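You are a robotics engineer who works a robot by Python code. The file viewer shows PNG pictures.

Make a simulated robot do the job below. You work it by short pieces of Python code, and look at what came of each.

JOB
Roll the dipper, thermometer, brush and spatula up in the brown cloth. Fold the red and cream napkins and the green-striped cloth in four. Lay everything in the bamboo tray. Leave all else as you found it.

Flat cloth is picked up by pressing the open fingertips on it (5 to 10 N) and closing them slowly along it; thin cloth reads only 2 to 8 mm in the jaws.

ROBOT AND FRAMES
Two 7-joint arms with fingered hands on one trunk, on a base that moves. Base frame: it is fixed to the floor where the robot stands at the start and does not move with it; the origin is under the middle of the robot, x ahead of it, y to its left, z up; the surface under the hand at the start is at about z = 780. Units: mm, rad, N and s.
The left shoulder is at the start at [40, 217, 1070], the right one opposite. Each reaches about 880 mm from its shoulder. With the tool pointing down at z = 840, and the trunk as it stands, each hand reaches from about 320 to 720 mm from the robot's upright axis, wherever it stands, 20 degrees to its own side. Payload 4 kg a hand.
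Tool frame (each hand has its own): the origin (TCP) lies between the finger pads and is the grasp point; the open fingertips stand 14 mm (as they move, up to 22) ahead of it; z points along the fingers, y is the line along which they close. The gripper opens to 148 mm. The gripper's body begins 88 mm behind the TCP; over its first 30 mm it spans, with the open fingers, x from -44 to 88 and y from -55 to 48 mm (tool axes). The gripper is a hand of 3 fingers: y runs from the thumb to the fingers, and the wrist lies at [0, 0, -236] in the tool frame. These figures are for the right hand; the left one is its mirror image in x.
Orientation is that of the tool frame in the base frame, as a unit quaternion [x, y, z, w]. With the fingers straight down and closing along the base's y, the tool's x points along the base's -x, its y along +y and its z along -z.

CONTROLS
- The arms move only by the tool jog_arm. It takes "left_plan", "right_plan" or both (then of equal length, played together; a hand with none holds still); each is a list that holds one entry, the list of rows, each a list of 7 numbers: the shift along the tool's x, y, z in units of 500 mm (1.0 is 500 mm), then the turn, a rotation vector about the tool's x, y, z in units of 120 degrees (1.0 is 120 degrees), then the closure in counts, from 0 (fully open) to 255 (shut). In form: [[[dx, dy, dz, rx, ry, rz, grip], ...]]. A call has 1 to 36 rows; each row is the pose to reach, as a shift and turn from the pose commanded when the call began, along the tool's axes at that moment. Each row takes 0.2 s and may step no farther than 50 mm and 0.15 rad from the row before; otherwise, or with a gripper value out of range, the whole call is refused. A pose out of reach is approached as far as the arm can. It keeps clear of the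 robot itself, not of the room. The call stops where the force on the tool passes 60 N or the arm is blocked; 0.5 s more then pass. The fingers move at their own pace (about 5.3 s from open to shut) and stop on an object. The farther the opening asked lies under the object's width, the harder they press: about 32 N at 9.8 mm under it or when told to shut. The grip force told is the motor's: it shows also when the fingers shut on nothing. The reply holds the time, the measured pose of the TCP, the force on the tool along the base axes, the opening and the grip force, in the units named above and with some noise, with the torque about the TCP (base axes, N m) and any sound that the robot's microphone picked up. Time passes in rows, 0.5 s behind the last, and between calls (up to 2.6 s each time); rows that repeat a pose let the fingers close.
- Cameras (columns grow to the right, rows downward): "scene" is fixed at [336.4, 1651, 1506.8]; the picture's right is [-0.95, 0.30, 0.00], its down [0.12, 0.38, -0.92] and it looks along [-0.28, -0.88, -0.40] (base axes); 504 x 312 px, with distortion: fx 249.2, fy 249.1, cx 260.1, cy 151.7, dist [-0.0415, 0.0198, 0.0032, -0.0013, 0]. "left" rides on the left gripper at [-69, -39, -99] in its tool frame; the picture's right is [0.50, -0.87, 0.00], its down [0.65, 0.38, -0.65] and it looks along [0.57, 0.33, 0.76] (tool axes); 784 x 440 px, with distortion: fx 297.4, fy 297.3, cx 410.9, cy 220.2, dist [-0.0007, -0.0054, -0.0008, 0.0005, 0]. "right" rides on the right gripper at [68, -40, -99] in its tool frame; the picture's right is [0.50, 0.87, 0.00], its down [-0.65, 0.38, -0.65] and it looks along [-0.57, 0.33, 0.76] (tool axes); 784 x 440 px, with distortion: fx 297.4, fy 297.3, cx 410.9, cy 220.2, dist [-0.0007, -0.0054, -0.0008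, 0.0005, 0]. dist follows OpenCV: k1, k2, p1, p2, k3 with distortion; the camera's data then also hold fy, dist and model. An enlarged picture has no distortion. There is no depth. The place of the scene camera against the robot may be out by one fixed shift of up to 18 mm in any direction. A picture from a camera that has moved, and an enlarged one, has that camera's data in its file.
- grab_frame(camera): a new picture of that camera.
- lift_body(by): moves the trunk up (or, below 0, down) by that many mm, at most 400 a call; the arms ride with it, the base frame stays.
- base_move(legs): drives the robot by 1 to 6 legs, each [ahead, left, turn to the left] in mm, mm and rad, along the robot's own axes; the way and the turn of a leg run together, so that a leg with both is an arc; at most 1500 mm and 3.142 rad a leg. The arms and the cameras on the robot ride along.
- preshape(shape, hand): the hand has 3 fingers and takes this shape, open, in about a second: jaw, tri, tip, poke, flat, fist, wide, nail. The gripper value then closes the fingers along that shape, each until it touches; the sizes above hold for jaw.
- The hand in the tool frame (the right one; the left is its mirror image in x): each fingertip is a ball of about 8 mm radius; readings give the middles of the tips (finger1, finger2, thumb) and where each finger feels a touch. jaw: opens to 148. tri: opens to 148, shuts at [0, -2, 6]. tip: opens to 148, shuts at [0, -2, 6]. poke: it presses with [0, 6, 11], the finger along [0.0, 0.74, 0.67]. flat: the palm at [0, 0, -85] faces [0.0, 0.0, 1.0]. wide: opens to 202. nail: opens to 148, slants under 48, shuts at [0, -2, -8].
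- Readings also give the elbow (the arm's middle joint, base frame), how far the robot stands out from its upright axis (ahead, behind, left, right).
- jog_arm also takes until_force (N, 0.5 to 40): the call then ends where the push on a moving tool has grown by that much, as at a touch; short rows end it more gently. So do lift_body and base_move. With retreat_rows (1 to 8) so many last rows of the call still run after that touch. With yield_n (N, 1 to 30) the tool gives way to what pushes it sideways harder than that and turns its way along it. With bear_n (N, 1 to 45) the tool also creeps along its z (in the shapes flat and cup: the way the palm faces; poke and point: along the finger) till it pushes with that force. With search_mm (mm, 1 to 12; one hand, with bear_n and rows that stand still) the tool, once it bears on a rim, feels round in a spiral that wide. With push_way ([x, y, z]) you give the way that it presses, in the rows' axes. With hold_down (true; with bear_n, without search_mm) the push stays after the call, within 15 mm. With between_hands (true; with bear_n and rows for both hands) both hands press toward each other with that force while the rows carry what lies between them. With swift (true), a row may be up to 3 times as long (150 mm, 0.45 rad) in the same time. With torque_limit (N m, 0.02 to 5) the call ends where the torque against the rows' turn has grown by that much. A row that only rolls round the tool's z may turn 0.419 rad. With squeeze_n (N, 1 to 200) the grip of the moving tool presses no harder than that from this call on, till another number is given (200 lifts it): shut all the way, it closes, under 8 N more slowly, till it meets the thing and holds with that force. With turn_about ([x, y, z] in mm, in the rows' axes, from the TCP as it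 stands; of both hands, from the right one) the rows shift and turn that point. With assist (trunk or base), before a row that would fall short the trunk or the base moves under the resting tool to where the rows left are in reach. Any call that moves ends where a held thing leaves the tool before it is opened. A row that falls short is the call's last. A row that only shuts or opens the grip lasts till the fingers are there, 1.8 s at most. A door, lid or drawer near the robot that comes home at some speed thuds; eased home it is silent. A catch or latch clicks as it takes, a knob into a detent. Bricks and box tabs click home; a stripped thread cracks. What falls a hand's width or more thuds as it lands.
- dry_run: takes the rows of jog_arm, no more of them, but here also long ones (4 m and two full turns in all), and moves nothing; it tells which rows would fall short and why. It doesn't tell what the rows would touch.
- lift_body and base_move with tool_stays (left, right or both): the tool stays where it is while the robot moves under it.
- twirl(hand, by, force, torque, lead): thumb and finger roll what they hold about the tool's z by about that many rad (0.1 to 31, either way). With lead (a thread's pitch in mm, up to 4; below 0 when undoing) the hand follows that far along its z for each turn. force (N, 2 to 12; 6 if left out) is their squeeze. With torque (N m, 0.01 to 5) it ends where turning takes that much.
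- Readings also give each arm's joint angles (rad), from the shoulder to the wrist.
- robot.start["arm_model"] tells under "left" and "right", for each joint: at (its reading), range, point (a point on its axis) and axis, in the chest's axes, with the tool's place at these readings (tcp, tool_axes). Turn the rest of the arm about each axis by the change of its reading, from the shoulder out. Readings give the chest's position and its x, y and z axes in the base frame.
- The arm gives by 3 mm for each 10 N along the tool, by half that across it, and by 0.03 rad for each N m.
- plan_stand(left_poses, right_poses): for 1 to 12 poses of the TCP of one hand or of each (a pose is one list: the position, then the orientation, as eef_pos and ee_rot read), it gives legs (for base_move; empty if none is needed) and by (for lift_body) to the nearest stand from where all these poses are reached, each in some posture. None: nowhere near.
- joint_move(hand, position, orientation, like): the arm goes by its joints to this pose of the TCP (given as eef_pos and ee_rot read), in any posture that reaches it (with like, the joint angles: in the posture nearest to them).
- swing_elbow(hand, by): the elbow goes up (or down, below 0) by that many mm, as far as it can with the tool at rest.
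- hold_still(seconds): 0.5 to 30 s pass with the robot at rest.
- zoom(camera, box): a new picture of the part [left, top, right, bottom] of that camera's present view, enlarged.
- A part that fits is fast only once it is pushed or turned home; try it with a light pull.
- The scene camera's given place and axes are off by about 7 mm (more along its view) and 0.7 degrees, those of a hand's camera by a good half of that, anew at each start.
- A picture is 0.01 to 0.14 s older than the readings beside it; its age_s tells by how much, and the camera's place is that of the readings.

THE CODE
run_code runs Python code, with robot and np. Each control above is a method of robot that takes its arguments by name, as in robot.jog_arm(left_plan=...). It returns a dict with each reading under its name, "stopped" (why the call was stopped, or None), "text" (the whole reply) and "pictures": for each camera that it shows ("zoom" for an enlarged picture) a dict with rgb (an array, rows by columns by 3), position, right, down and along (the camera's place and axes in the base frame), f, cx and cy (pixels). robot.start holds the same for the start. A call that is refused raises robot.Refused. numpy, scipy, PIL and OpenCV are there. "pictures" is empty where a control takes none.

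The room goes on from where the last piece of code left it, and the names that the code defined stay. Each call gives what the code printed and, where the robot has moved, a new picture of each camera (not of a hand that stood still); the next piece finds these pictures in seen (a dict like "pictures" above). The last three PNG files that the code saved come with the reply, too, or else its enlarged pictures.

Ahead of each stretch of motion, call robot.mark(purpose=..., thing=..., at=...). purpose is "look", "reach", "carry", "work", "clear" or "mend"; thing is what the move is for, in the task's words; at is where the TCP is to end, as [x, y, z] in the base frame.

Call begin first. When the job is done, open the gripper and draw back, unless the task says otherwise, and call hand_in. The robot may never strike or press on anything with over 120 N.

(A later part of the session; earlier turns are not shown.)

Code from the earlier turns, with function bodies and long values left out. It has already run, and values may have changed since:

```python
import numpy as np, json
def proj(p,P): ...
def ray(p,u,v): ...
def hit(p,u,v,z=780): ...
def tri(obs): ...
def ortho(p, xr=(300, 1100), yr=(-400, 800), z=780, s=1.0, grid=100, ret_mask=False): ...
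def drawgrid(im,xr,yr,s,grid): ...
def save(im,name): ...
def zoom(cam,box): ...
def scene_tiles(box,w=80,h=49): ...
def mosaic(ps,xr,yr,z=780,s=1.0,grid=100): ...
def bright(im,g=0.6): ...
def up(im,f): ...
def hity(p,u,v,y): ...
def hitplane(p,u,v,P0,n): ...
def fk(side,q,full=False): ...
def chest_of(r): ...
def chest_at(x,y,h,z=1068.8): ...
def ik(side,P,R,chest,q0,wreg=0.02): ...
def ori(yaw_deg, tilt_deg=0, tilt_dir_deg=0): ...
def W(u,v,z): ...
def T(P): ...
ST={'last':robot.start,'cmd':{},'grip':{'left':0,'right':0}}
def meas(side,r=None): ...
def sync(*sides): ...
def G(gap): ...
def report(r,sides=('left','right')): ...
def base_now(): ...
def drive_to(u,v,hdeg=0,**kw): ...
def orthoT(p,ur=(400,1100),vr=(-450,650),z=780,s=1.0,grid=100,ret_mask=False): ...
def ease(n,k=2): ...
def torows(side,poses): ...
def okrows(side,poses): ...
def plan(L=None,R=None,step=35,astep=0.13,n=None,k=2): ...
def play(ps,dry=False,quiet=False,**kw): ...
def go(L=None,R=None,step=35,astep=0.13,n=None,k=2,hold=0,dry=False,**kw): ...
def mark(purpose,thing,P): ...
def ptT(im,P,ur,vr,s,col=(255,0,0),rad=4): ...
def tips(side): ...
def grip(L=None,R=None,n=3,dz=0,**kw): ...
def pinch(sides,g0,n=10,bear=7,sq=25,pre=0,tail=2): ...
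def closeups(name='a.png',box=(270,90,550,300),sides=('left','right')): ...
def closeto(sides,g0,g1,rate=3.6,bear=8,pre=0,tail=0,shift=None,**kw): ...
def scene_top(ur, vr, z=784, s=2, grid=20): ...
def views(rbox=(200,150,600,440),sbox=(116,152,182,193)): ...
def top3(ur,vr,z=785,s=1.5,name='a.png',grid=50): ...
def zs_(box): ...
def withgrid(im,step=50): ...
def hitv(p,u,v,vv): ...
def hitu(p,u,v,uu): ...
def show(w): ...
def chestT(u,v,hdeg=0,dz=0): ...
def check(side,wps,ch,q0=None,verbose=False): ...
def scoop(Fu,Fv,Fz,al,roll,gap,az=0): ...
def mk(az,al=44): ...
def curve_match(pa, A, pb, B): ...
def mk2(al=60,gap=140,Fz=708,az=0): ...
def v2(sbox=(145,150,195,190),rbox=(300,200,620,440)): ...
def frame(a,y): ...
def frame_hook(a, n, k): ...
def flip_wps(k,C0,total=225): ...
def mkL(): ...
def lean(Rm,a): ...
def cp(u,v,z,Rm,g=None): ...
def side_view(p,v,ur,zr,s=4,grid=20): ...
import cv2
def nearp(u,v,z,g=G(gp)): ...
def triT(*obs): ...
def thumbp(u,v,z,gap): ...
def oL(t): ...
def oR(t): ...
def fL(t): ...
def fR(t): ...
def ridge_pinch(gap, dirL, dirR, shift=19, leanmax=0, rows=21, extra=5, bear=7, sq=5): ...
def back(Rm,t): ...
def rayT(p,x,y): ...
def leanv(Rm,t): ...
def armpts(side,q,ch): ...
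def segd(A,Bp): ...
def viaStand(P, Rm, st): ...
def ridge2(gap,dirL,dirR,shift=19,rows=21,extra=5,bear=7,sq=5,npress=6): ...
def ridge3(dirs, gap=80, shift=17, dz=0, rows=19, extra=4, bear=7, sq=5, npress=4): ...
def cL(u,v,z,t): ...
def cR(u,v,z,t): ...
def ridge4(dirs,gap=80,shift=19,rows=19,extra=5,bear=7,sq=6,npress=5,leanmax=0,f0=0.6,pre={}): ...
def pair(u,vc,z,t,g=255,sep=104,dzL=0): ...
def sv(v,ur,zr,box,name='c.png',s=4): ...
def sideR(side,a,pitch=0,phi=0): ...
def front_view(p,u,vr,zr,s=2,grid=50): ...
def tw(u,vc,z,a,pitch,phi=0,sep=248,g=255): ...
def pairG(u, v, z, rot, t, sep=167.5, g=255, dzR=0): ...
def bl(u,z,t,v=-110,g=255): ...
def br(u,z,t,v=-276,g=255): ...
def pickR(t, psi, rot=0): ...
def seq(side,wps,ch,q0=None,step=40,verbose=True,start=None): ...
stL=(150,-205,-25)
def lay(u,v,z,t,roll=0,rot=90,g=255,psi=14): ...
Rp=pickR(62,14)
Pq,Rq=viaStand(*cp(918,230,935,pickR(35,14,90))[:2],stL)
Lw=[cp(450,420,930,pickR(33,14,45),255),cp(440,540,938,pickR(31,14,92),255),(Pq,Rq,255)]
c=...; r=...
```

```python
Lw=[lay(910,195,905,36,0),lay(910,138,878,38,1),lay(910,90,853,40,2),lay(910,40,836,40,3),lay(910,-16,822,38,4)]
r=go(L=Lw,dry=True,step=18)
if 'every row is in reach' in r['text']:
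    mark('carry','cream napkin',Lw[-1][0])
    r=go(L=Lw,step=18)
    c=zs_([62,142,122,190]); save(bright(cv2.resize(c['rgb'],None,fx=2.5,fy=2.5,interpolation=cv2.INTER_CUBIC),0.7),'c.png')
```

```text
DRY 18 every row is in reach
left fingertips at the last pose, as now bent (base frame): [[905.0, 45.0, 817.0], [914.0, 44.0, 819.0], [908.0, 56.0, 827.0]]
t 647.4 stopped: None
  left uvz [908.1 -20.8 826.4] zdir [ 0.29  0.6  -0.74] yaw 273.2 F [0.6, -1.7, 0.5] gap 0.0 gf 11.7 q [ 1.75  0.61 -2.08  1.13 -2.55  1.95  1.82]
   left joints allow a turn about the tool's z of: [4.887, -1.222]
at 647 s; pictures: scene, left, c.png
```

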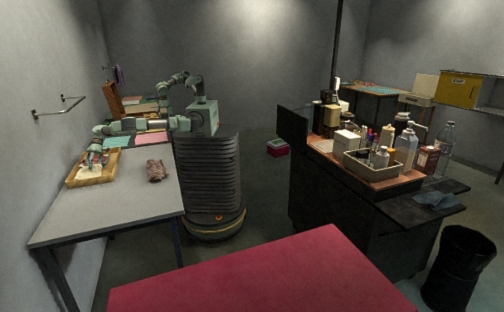

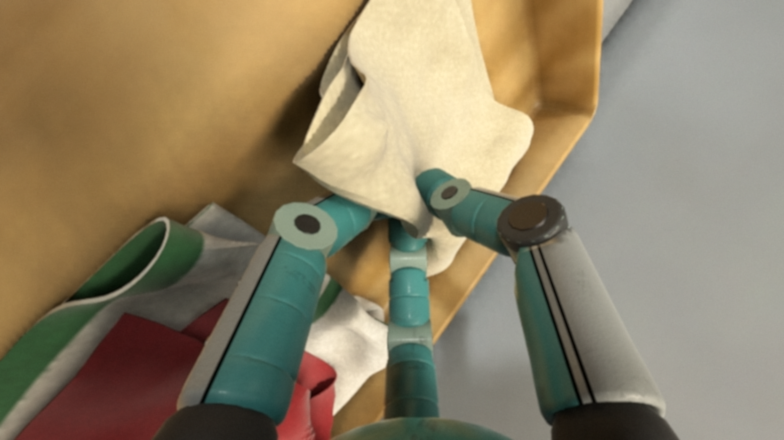

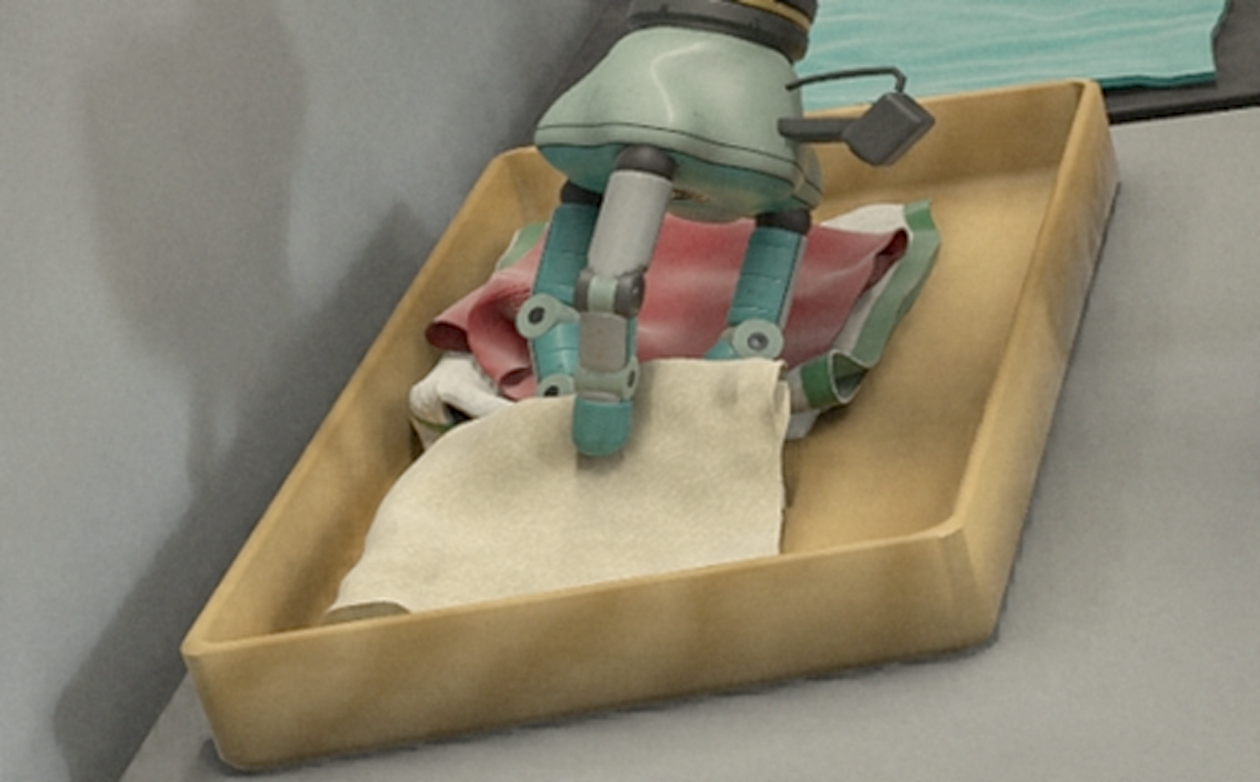

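```python
mark('clear','cream napkin',W(880,-45,920))
Lw=[lay(910,-17,818,37,4,g=G(22)),lay(910,-20,821,35,4,g=G(42)),lay(908,-46,840,29,5,g=G(48)),lay(880,-45,915,22,6,g=G(62))]
r=go(L=Lw,step=16)
c=zs_([62,142,122,190]); save(bright(cv2.resize(c['rgb'],None,fx=2.5,fy=2.5,interpolation=cv2.INTER_CUBIC),0.7),'c.png')
top3((760,1020),(-330,150),798,1.3,'a.png')
```

```text
t 651.0 stopped: None
  left uvz [877.7 -48.2 920.2] zdir [ 0.33  0.37 -0.87] yaw 272.6 F [1.2, -2.0, -0.2] gap 60.8 gf 0.0 q [ 1.96  0.75 -1.95  1.36 -2.46  2.02  1.83]
   left joints allow a turn about the tool's z of: [5.061, -1.396]
at 651 s; pictures: scene, left, c.png, a.png
```

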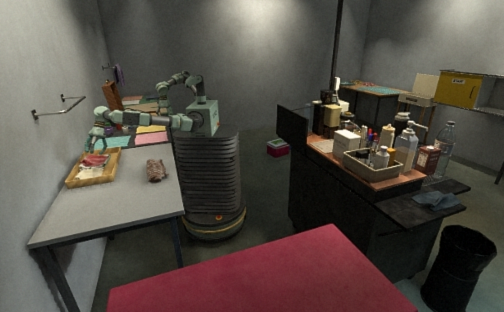

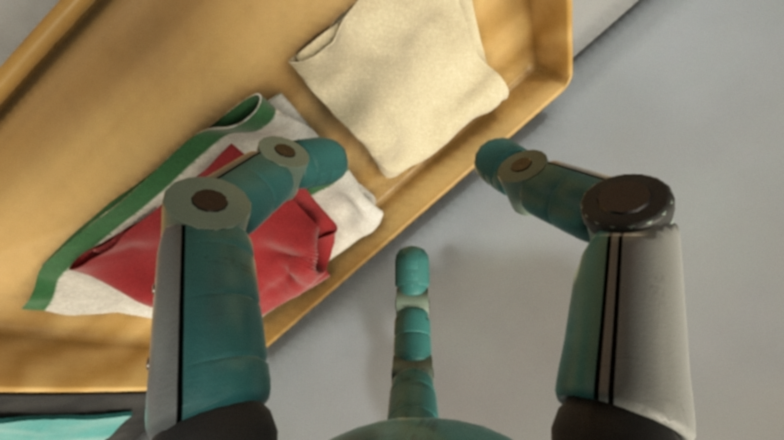

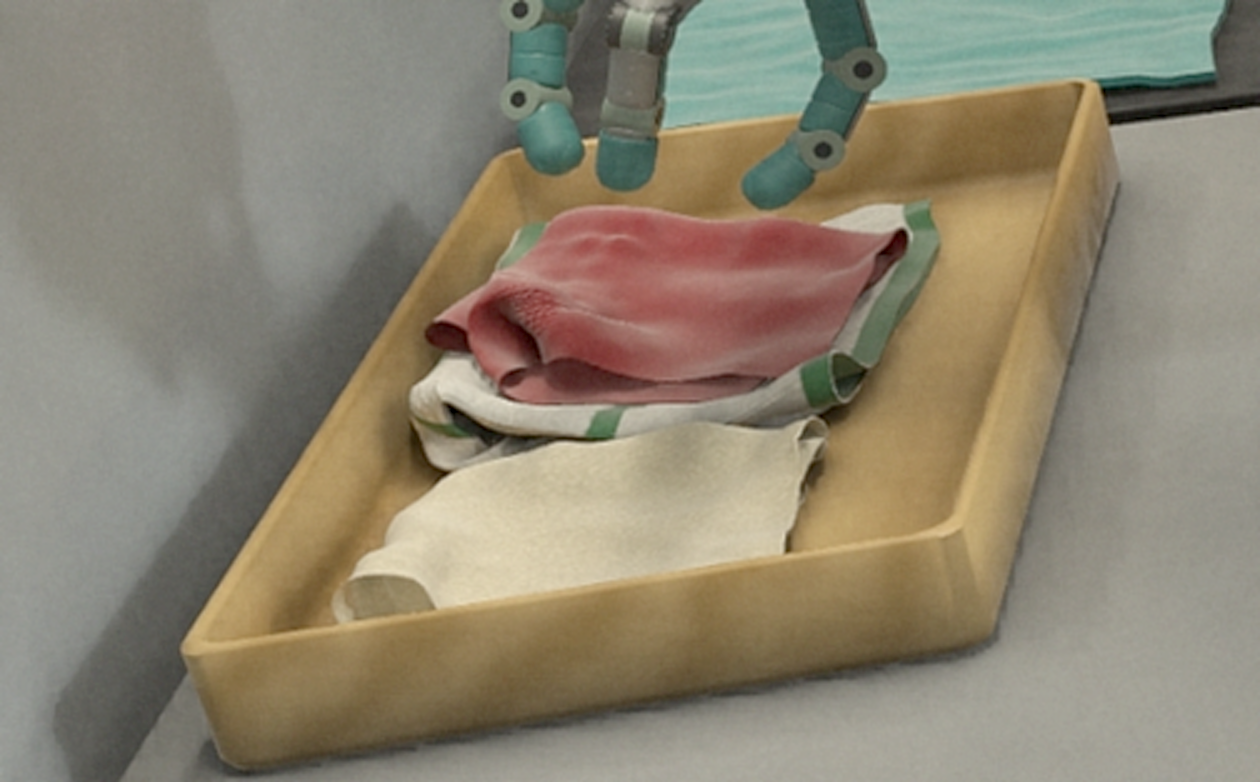

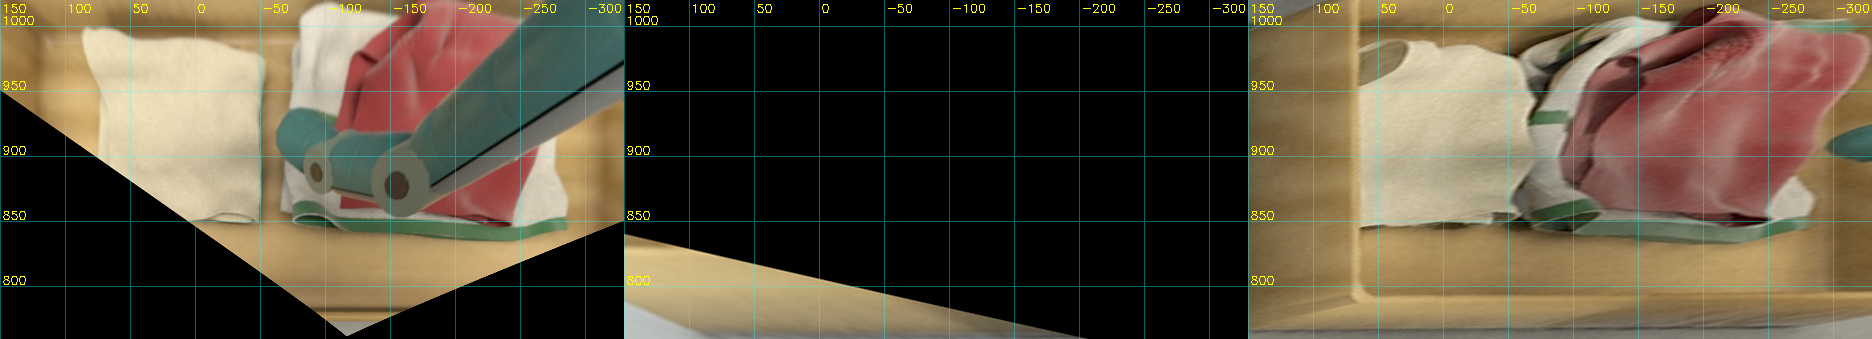

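```python
stR=(150,-30,0)
PL,RL_=viaStand(W(546,240,885),ori(150),stR); PR,RR_=viaStand(W(560,-62,885),ori(210),stR)
Lw=[(W(760,-85,925),ori(200,10,60),G(85)),(PL,RL_,G(104))]; Rw=[(PR,RR_,G(104))]
r=go(L=Lw,R=Rw,dry=True,astep=0.14)
if 'every row is in reach' in r['text']:
    mark('reach','brown cloth roll',W(546,240,800))
    r=go(L=Lw,R=Rw,astep=0.14)
    r=drive_to(*stR)
    top3((420,680),(-140,320),800,1.35,'a.png')
    c=zs_([135,148,180,192]); save(bright(cv2.resize(c['rgb'],None,fx=2.5,fy=2.5,interpolation=cv2.INTER_CUBIC),0.7),'c.png')
```

```text
DRY 21 every row is in reach
left fingertips at the last pose, as now bent (base frame): [[642.0, -35.0, 878.0], [590.0, -79.0, 878.0], [654.0, -101.0, 878.0]]
right fingertips at the last pose, as now bent (base frame): [[527.0, -400.0, 880.0], [514.0, -327.0, 879.0], [583.0, -352.0, 879.0]]
t 655.7 stopped: None
  left uvz [ 621.7 -114.9  884.7] zdir [ 0.  0. -1.] yaw 126.3 F [0.1, -0.1, 0.3] gap 102.2 gf 0.1 q [ 2.09  0.99 -1.92  2.16 -1.86  1.81  0.02]
  right uvz [ 514.2 -397.   884.8] zdir [ 0.  0. -1.] yaw 185.9 F [-0.6, -0.2, -0.9] gap 100.8 gf 0.1 q [ 2.15  0.27 -2.    1.94 -1.5   1.37  0.55]
   left joints allow a turn about the tool's z of: [2.967, -3.491] | right joints allow a turn about the tool's z of: [2.443, -3.491]
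base uv [147.  -40.7] head -0.27
t 658.0 stopped: None
  left uvz [544.  231.2 884.5] zdir [ 0.  0. -1.] yaw 150.1 F [-0.3, -0.4, 0.6] gap 102.2 gf 0.0 q [ 2.09  0.99 -1.92  2.16 -1.86  1.8   0.02]
  right uvz [559.1 -70.6 884.6] zdir [ 0.  0. -1.] yaw 210.2 F [-1.0, -0.9, -0.6] gap 100.8 gf 0.0 q [ 2.15  0.27 -2.    1.94 -1.5   1.38  0.53]
at 658 s; pictures: scene, right, left, a.png, c.png
```

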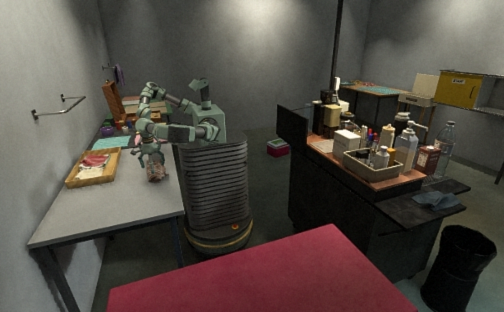

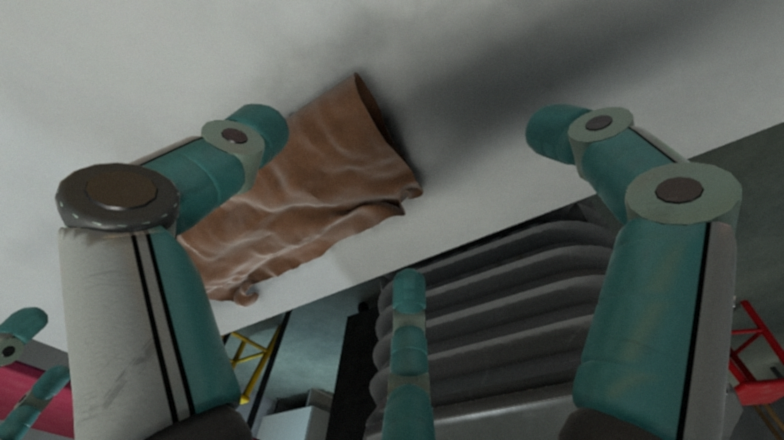

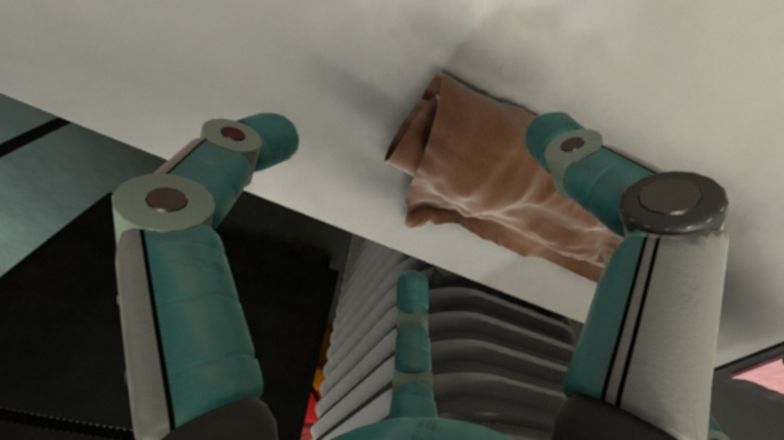

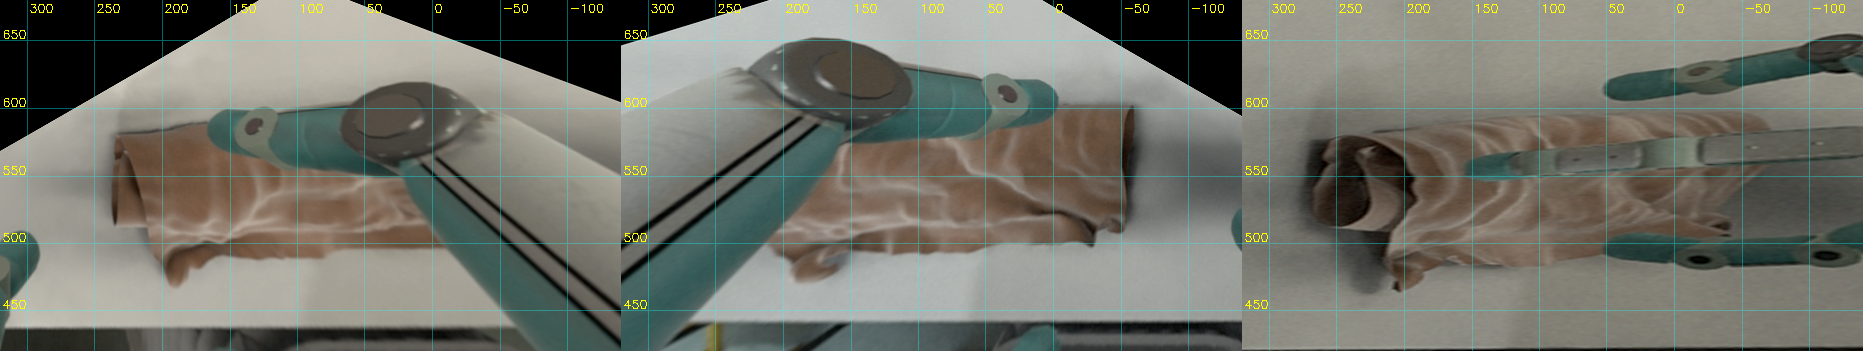

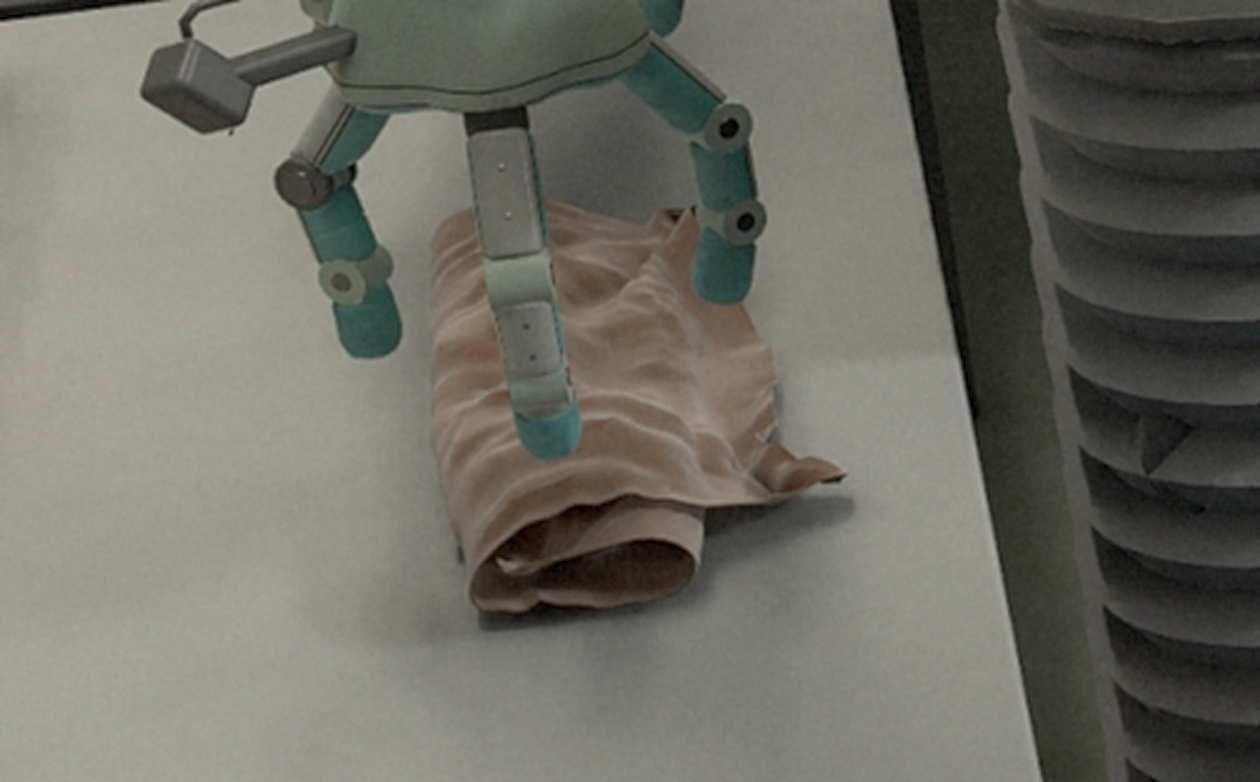

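```python
ax=np.array([-18,246,0.]); ax/=np.linalg.norm(ax)
EL=np.array([547,211,797.]); ER=np.array([564,-35,797.])
RrL=ori(154); RrR=ori(214)
def endp(E,sg,gap,Rm,dz=0,extra=0):
    r_=gap/2+8; C=E+sg*ax*(r_/2-extra); return cp(C[0],C[1],C[2]+dz,Rm,G(gap) if gap>0 else 255)
r=go(L=[endp(EL,1,112,RrL,40),endp(EL,1,112,RrL)],R=[endp(ER,-1,112,RrR,40),endp(ER,-1,112,RrR)],step=18)
for s in('left','right'): print(s,[T(t).round(0) for t in tips(s)])
c=zs_([135,148,180,192]); save(bright(cv2.resize(c['rgb'],None,fx=2.5,fy=2.5,interpolation=cv2.INTER_CUBIC),0.7),'c.png')
```

```text
t 660.1 stopped: None
  left uvz [544.9 243.5 803.1] zdir [-0. -0. -1.] yaw 153.9 F [-0.2, 0.2, 0.7] gap 111.7 gf 0.0 q [ 1.9   1.03 -1.96  2.18 -2.    1.66  0.16]
  right uvz [566.  -66.5 803.2] zdir [-0.  0. -1.] yaw 214.2 F [-0.4, -0.1, -0.1] gap 110.3 gf 0.0 q [ 1.99  0.23 -2.08  1.94 -1.64  1.25  0.59]
   left joints allow a turn about the tool's z of: [3.142, -2.967] | right joints allow a turn about the tool's z of: [2.443, -3.491]
left [array([541., 306., 797.]), array([492., 209., 797.]), array([602., 216., 796.])]
right [array([ 570., -129.,  797.]), array([510., -38., 797.]), array([619., -30., 796.])]
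at 660 s; pictures: scene, right, left, c.png
```

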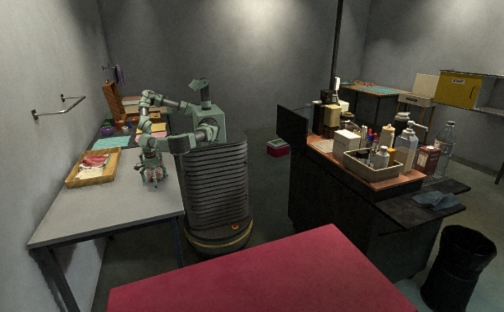

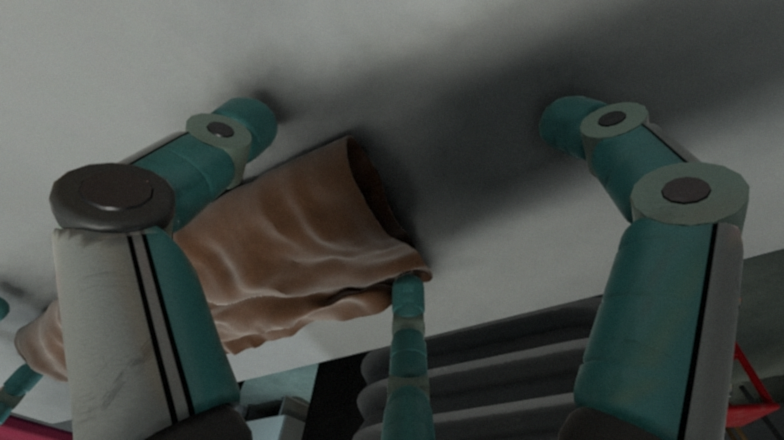

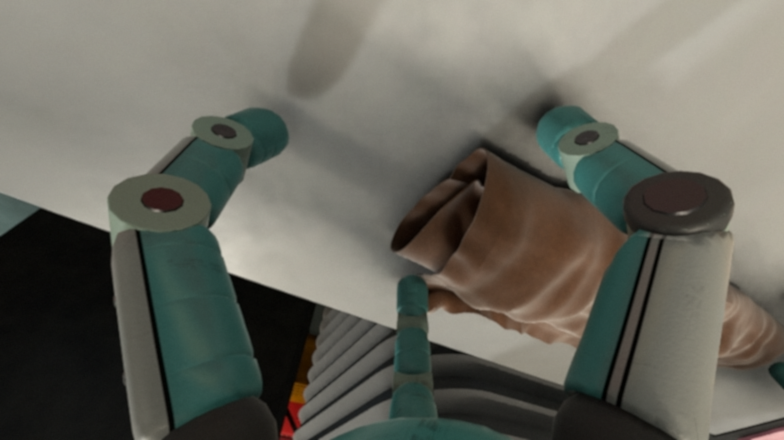

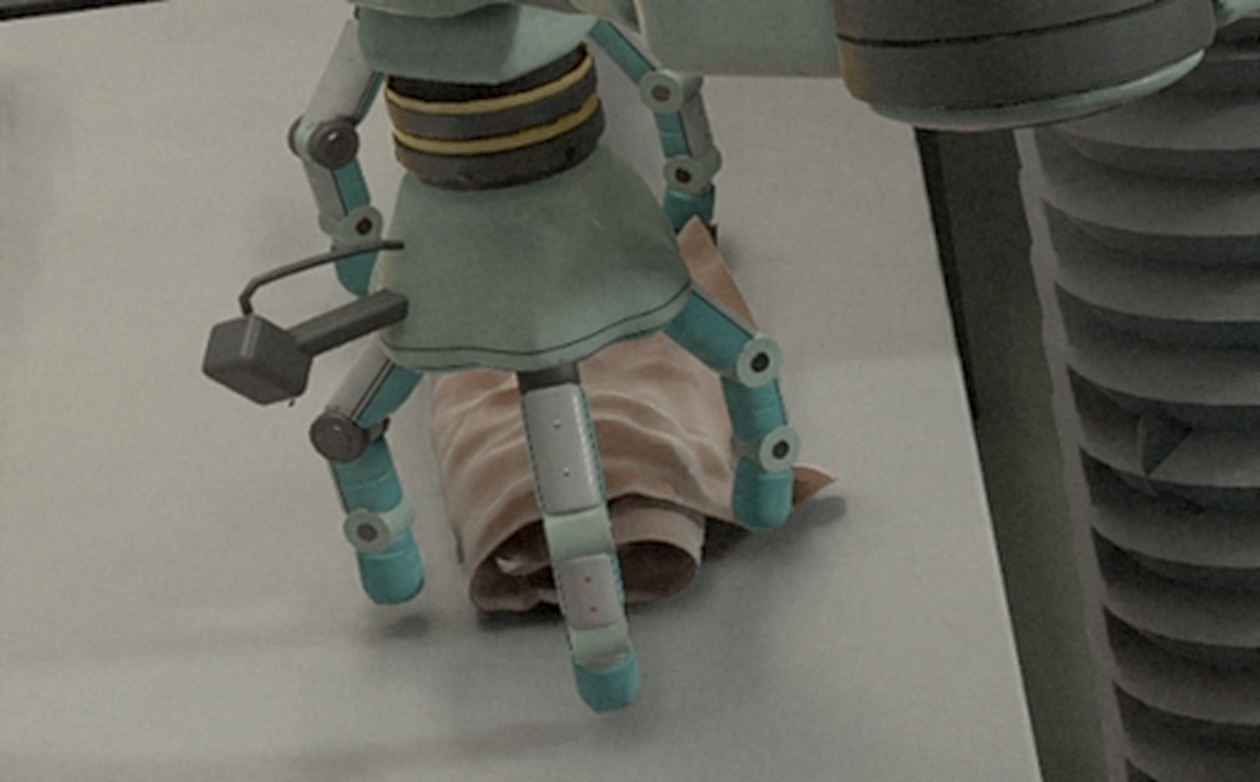

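```python
print(T(meas('left')[0]) if False else '')
a=robot.grab_frame(camera='left'); b=robot.grab_frame(camera='right')
print(a['text']); 
```

```text
taken
at 660 s; pictures: none, as the robot has not moved
```

```python
pl=robot.grab_frame(camera='left')['pictures']['left'];pr=robot.grab_frame(camera='right')['pictures']['right']
save(bright(np.vstack([pl['rgb'],pr['rgb']]),0.75),'a.png')
p=zs_([125,138,190,200]); save(bright(p['rgb'],0.75),'b.png')
p=zs_([50,130,140,200]); save(bright(p['rgb'],0.75),'c.png')
```

```text
at 660 s; pictures: a.png, b.png, c.png
```

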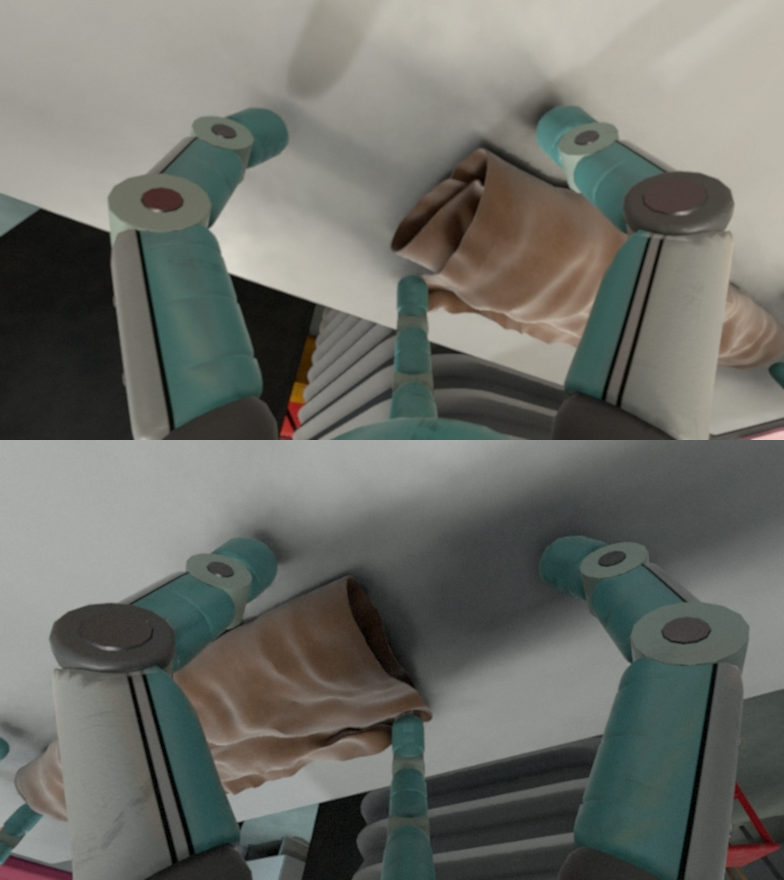

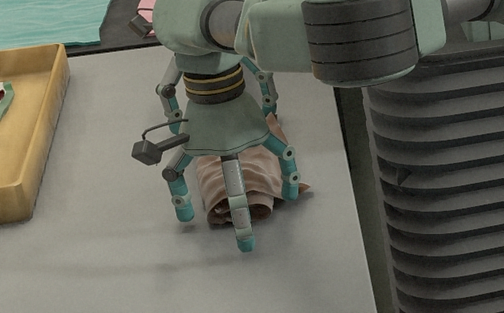

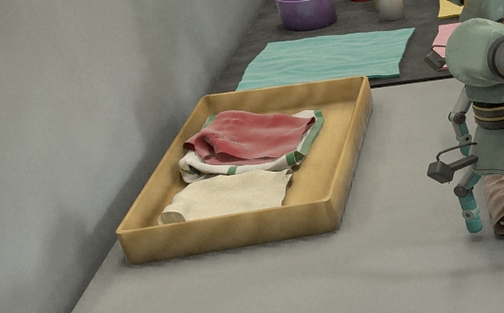

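```python
mark('reach','brown cloth roll',W(*EL))
gs=(90,70,50,30,14,0)
Lw=[endp(EL,1,g,RrL,dz=-1.5*min(1,(111-g)/40),extra=2*(1-g/111)) for g in gs]
Rw=[endp(ER,-1,g,RrR,dz=-1.5*min(1,(111-g)/40),extra=2*(1-g/111)) for g in gs]
r=go(L=Lw,R=Rw,n=20,hold=3,squeeze_n=16)
print([T(t).round(0) for t in tips('left')],[T(t).round(0) for t in tips('right')])
```

```text
t 665.6 stopped: None
  left uvz [547.  213.6 801.3] zdir [-0. -0. -1.] yaw 153.9 F [-0.1, -0.3, 1.3] gap 0.0 gf 16.5 q [ 1.86  0.95 -1.93  2.19 -2.    1.64  0.26]
  right uvz [563.7 -37.1 802. ] zdir [-0.01 -0.   -1.  ] yaw 214.2 F [-0.2, -1.0, -0.4] gap 0.0 gf 16.3 q [ 1.98  0.15 -2.05  1.89 -1.63  1.27  0.61]
   left_mean force: [-0.51, 0.04, 1.22] | right_mean force: [-0.32, -1.12, -0.36] | left joints allow a turn about the tool's z of: [3.316, -3.316] | right joints allow a turn about the tool's z of: [2.443, -3.491]
[array([545., 220., 794.]), array([540., 210., 794.]), array([554., 209., 795.])] [array([566., -45., 795.]), array([554., -34., 795.]), array([570., -33., 795.])]
at 666 s; pictures: scene, right, left
```

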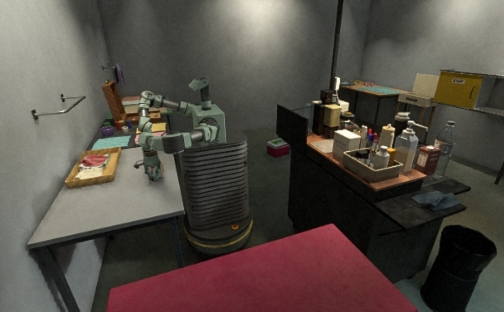

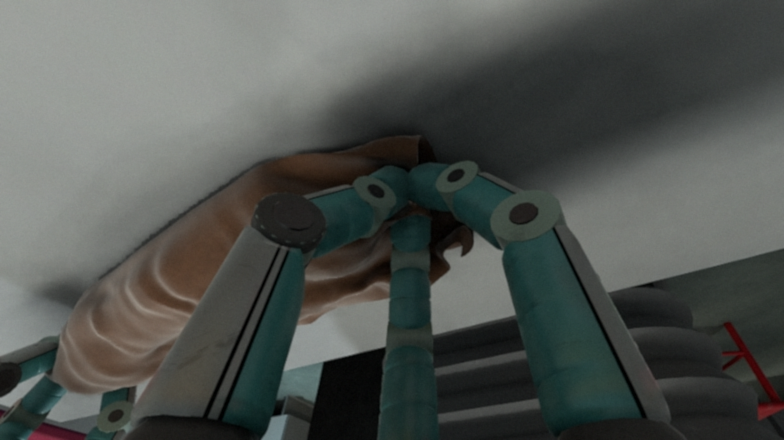

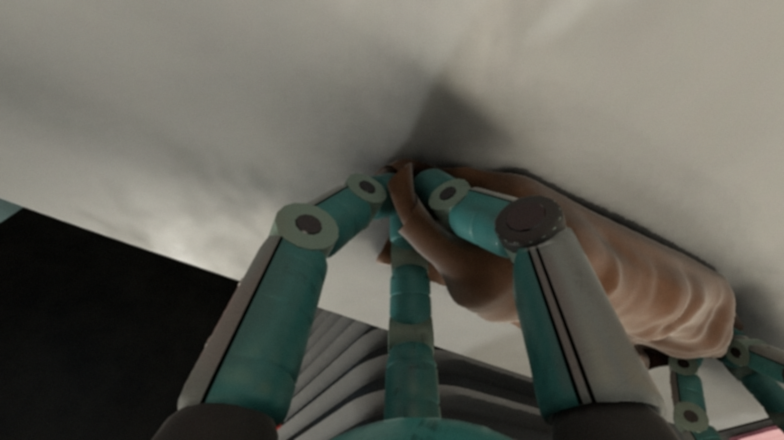

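```python
a=zoom('right',[300,100,540,300]); b=zoom('left',[300,120,540,320])
save(bright(np.hstack([a['rgb'],b['rgb']]),0.65),'a.png')
p=zs_([130,145,180,190]); save(bright(p['rgb'],0.7),'b.png')
top3((440,660),(-120,290),z=795,s=1.6,name='c.png')
print(ST['last']['text'])
```

```text
time_s: 665.6
left_eef_pos: [530.5, 251.7, 801.3]
left_ee_rot: [-0.559, 0.829, 0.0, -0.001]
left_contact_force: [-0.1, -0.3, 1.3]
left_mean force: [-0.51, 0.04, 1.22]
left_ft_torque: [-0.02, -0.01, 0.02]
left_finger_gap: 0.0
left_grasp_force: 16.5
left_shape: jaw
left_fingertips: [[-4.8, 4.7, 7.2], [5.7, 4.6, 7.3], [0.7, -8.7, 6.6]]
left_joint angles: [1.862, 0.949, -1.93, 2.192, -1.998, 1.644, 0.258]
left_elbow: [384.0, 486.0, 1091.0]
right_eef_pos: [564.9, 2.8, 802.0]
right_ee_rot: [0.9, -0.437, -0.002, 0.002]
right_contact_force: [-0.2, -1.0, -0.4]
right_mean force: [-0.32, -1.12, -0.36]
right_ft_torque: [0.16, -0.06, 0.0]
right_finger_gap: 0.0
right_grasp_force: 16.3
right_shape: jaw
right_fingertips: [[7.6, 2.5, 6.6], [-7.8, 6.2, 7.2], [0.2, -7.6, 7.2]]
right_joint angles: [1.976, 0.154, -2.053, 1.888, -1.63, 1.267, 0.613]
right_elbow: [548.0, -248.0, 1165.0]
left joints allow a turn about the tool's z of: [3.316, -3.316]
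right joints allow a turn about the tool's z of: [2.443, -3.491]
trunk travel left (down, up): [-203.0, 302.0]
robot x, y, heading: [149.6, -30.2, 0.066]
stands out: [520.0, 280.0, 570.0, 310.0]
chest position: [155.0, -27.3, 1033.0]
chest axes: [[0.9977, 0.0683, -0.0043], [-0.0683, 0.9977, -0.0013], [0.0042, 0.0016, 1.0]]
at 669 s; pictures: a.png, b.png, c.png
```

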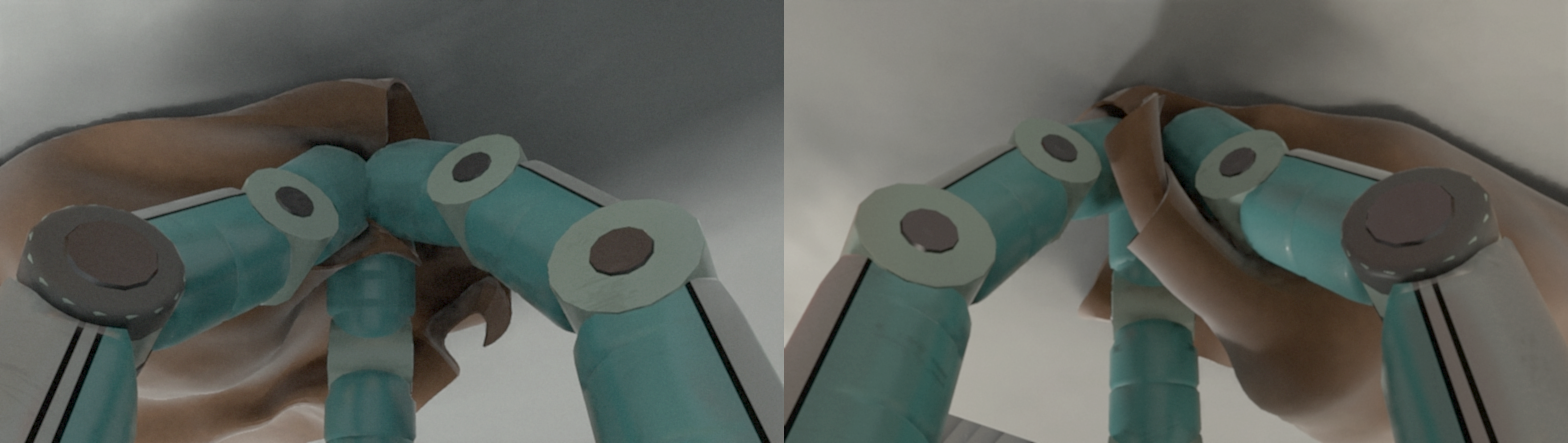

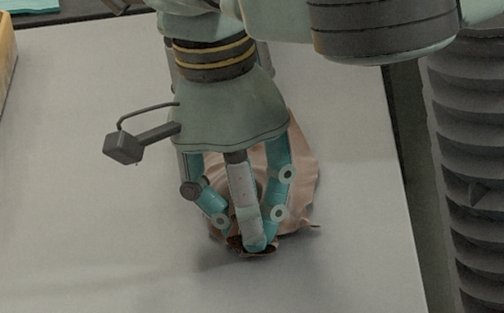

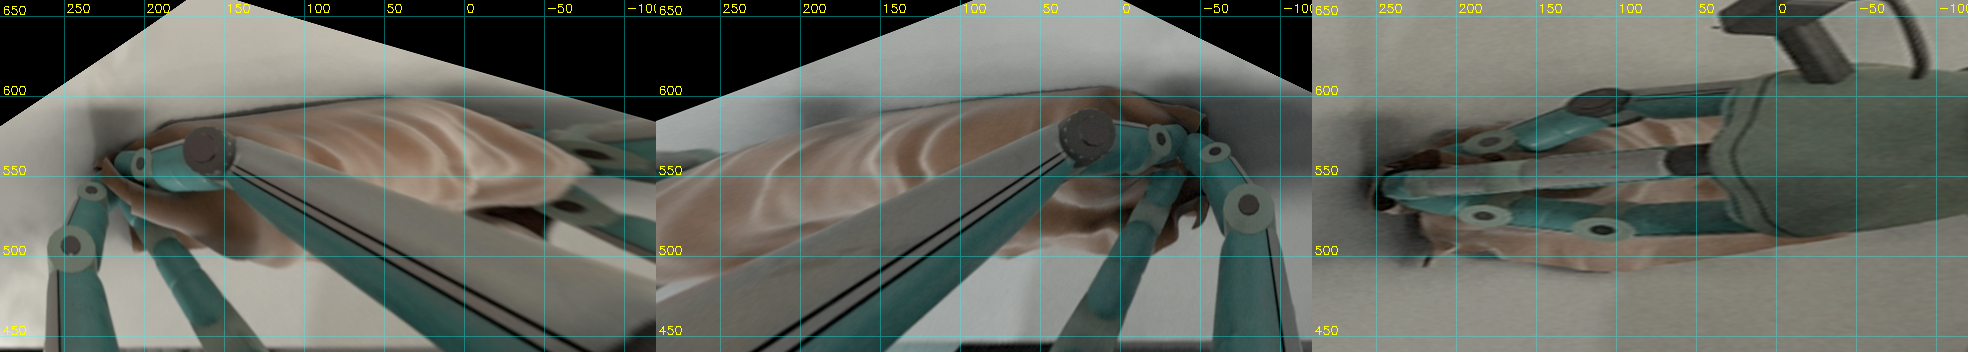

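```python
mark('carry','brown cloth roll',W(555,88,822))
Lw=[endp(EL,1,0,RrL,dz=19,extra=3)]
Rw=[endp(ER,-1,0,RrR,dz=19,extra=3)]
r=go(L=Lw,R=Rw,n=6,hold=2)
a=zoom('right',[240,80,560,330]); b=zoom('left',[280,80,600,330])
save(bright(np.hstack([a['rgb'],b['rgb']]),0.65),'a.png')
p=zs_([130,145,180,190]); save(bright(p['rgb'],0.7),'b.png')
```

```text
t 670.6 stopped: None
  left uvz [547.1 212.3 821.9] zdir [-0. -0. -1.] yaw 153.9 F [-0.3, -0.2, -0.3] gap 0.0 gf 15.8 q [ 1.91  0.95 -1.91  2.19 -1.96  1.69  0.23]
  right uvz [563.4 -35.6 822.1] zdir [-0.01 -0.   -1.  ] yaw 214.0 F [-0.4, -0.6, -1.6] gap 0.0 gf 16.1 q [ 2.01  0.16 -2.03  1.88 -1.6   1.3   0.58]
   left_mean force: [-0.26, -0.28, -0.28] | right_mean force: [-0.58, -0.71, -1.4] | left joints allow a turn about the tool's z of: [3.316, -3.491] | right joints allow a turn about the tool's z of: [2.443, -3.491]
at 671 s; pictures: scene, right, left, a.png, b.png
```

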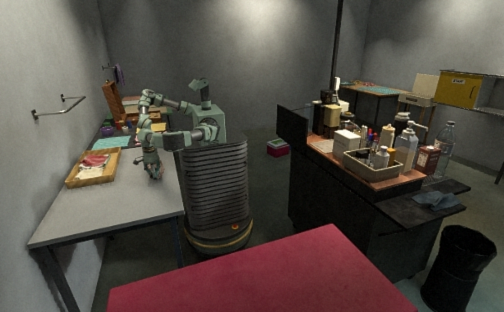

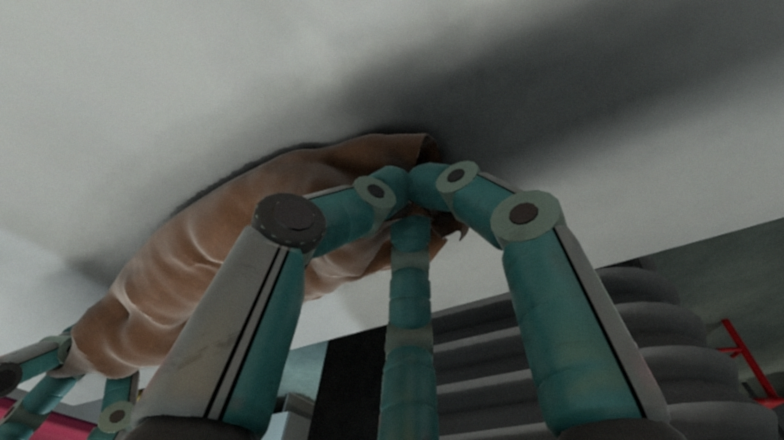

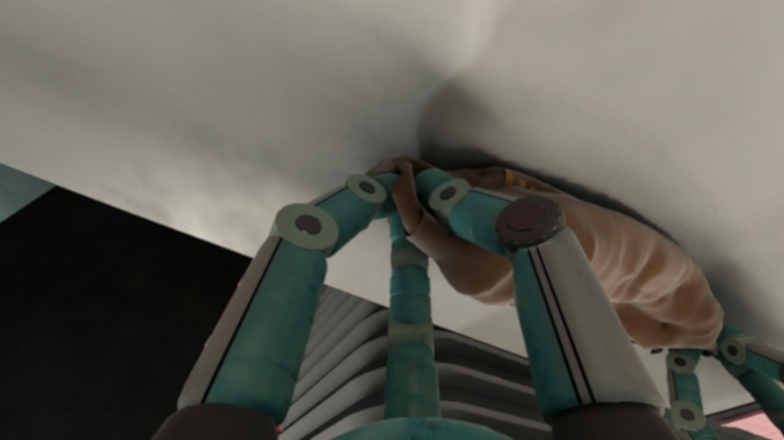

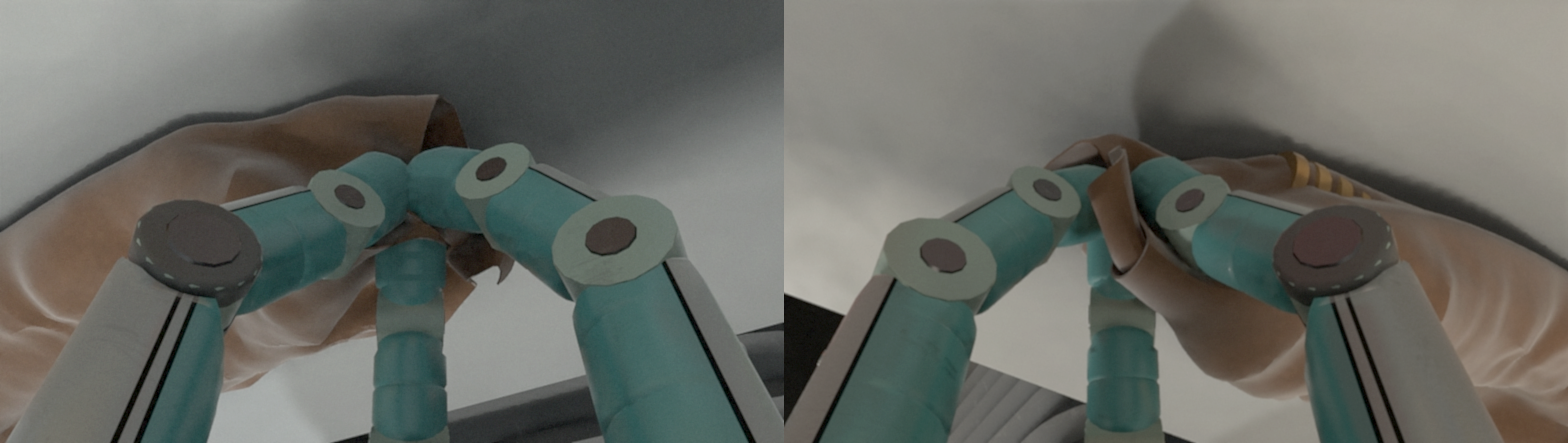

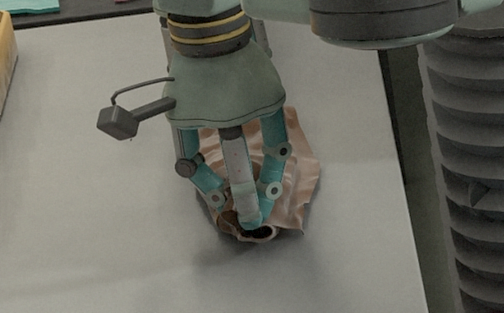

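```python
a=zoom('left',[450,130,610,230]); b=zoom('right',[40,120,360,400])
save(bright(a['rgb'],0.6),'a.png'); save(bright(b['rgb'],0.7),'c.png')
p=zs_([138,160,172,190]); save(bright(p['rgb'],0.6),'b.png')
```

```text
at 671 s; pictures: a.png, c.png, b.png
```

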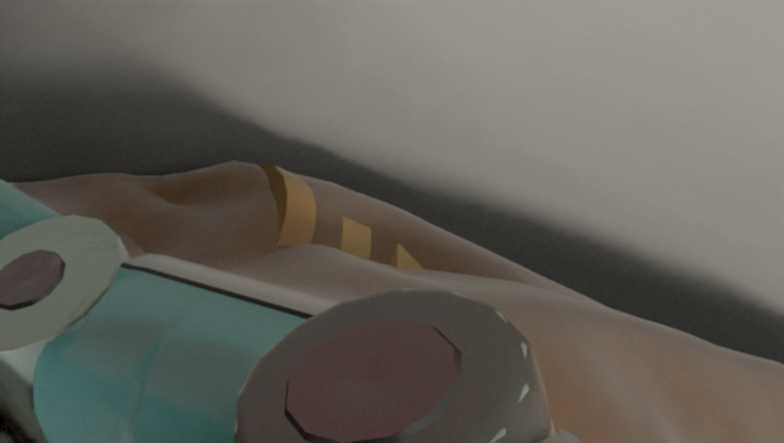

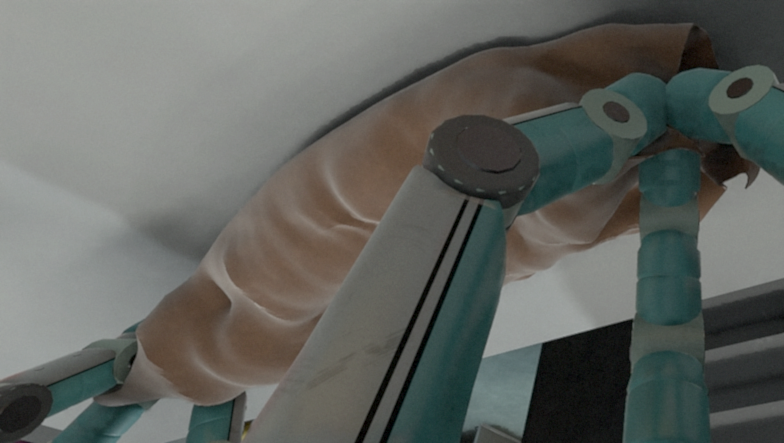

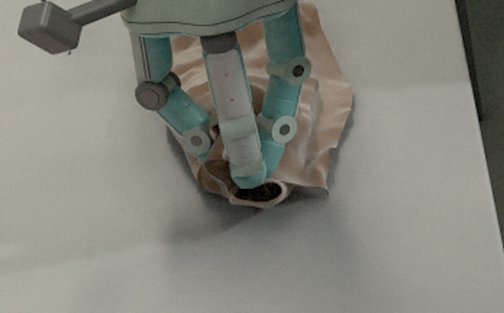

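```python
Lw=[endp(EL,1,0,RrL,dz=48,extra=6)]
Rw=[endp(ER,-1,0,RrR,dz=48,extra=6)]
r=go(L=Lw,R=Rw,n=8,hold=2)
a=zoom('right',[40,100,520,400]); b=zoom('left',[320,100,784,400])
save(bright(np.hstack([cv2.resize(a['rgb'],(784,490)),cv2.resize(b['rgb'],(784,490))]),0.65),'a.png')
p=zs_([130,145,180,190]); save(bright(p['rgb'],0.7),'b.png')
```

```text
t 673.2 stopped: None
  left uvz [547.2 209.5 850.9] zdir [-0. -0. -1.] yaw 153.8 F [-0.4, -0.6, -0.5] gap 0.0 gf 16.6 q [ 1.99  0.94 -1.91  2.18 -1.9   1.72  0.21]
  right uvz [563.6 -32.3 850.4] zdir [-0.01 -0.   -1.  ] yaw 214.2 F [-0.9, 0.0, -1.6] gap 0.0 gf 15.6 q [ 2.06  0.16 -1.99  1.86 -1.55  1.35  0.53]
   left_mean force: [-0.55, -0.09, -0.69] | right_mean force: [-0.91, 0.15, -1.53] | left joints allow a turn about the tool's z of: [3.142, -3.491] | right joints allow a turn about the tool's z of: [2.443, -3.491]
at 673 s; pictures: scene, right, left, a.png, b.png
```

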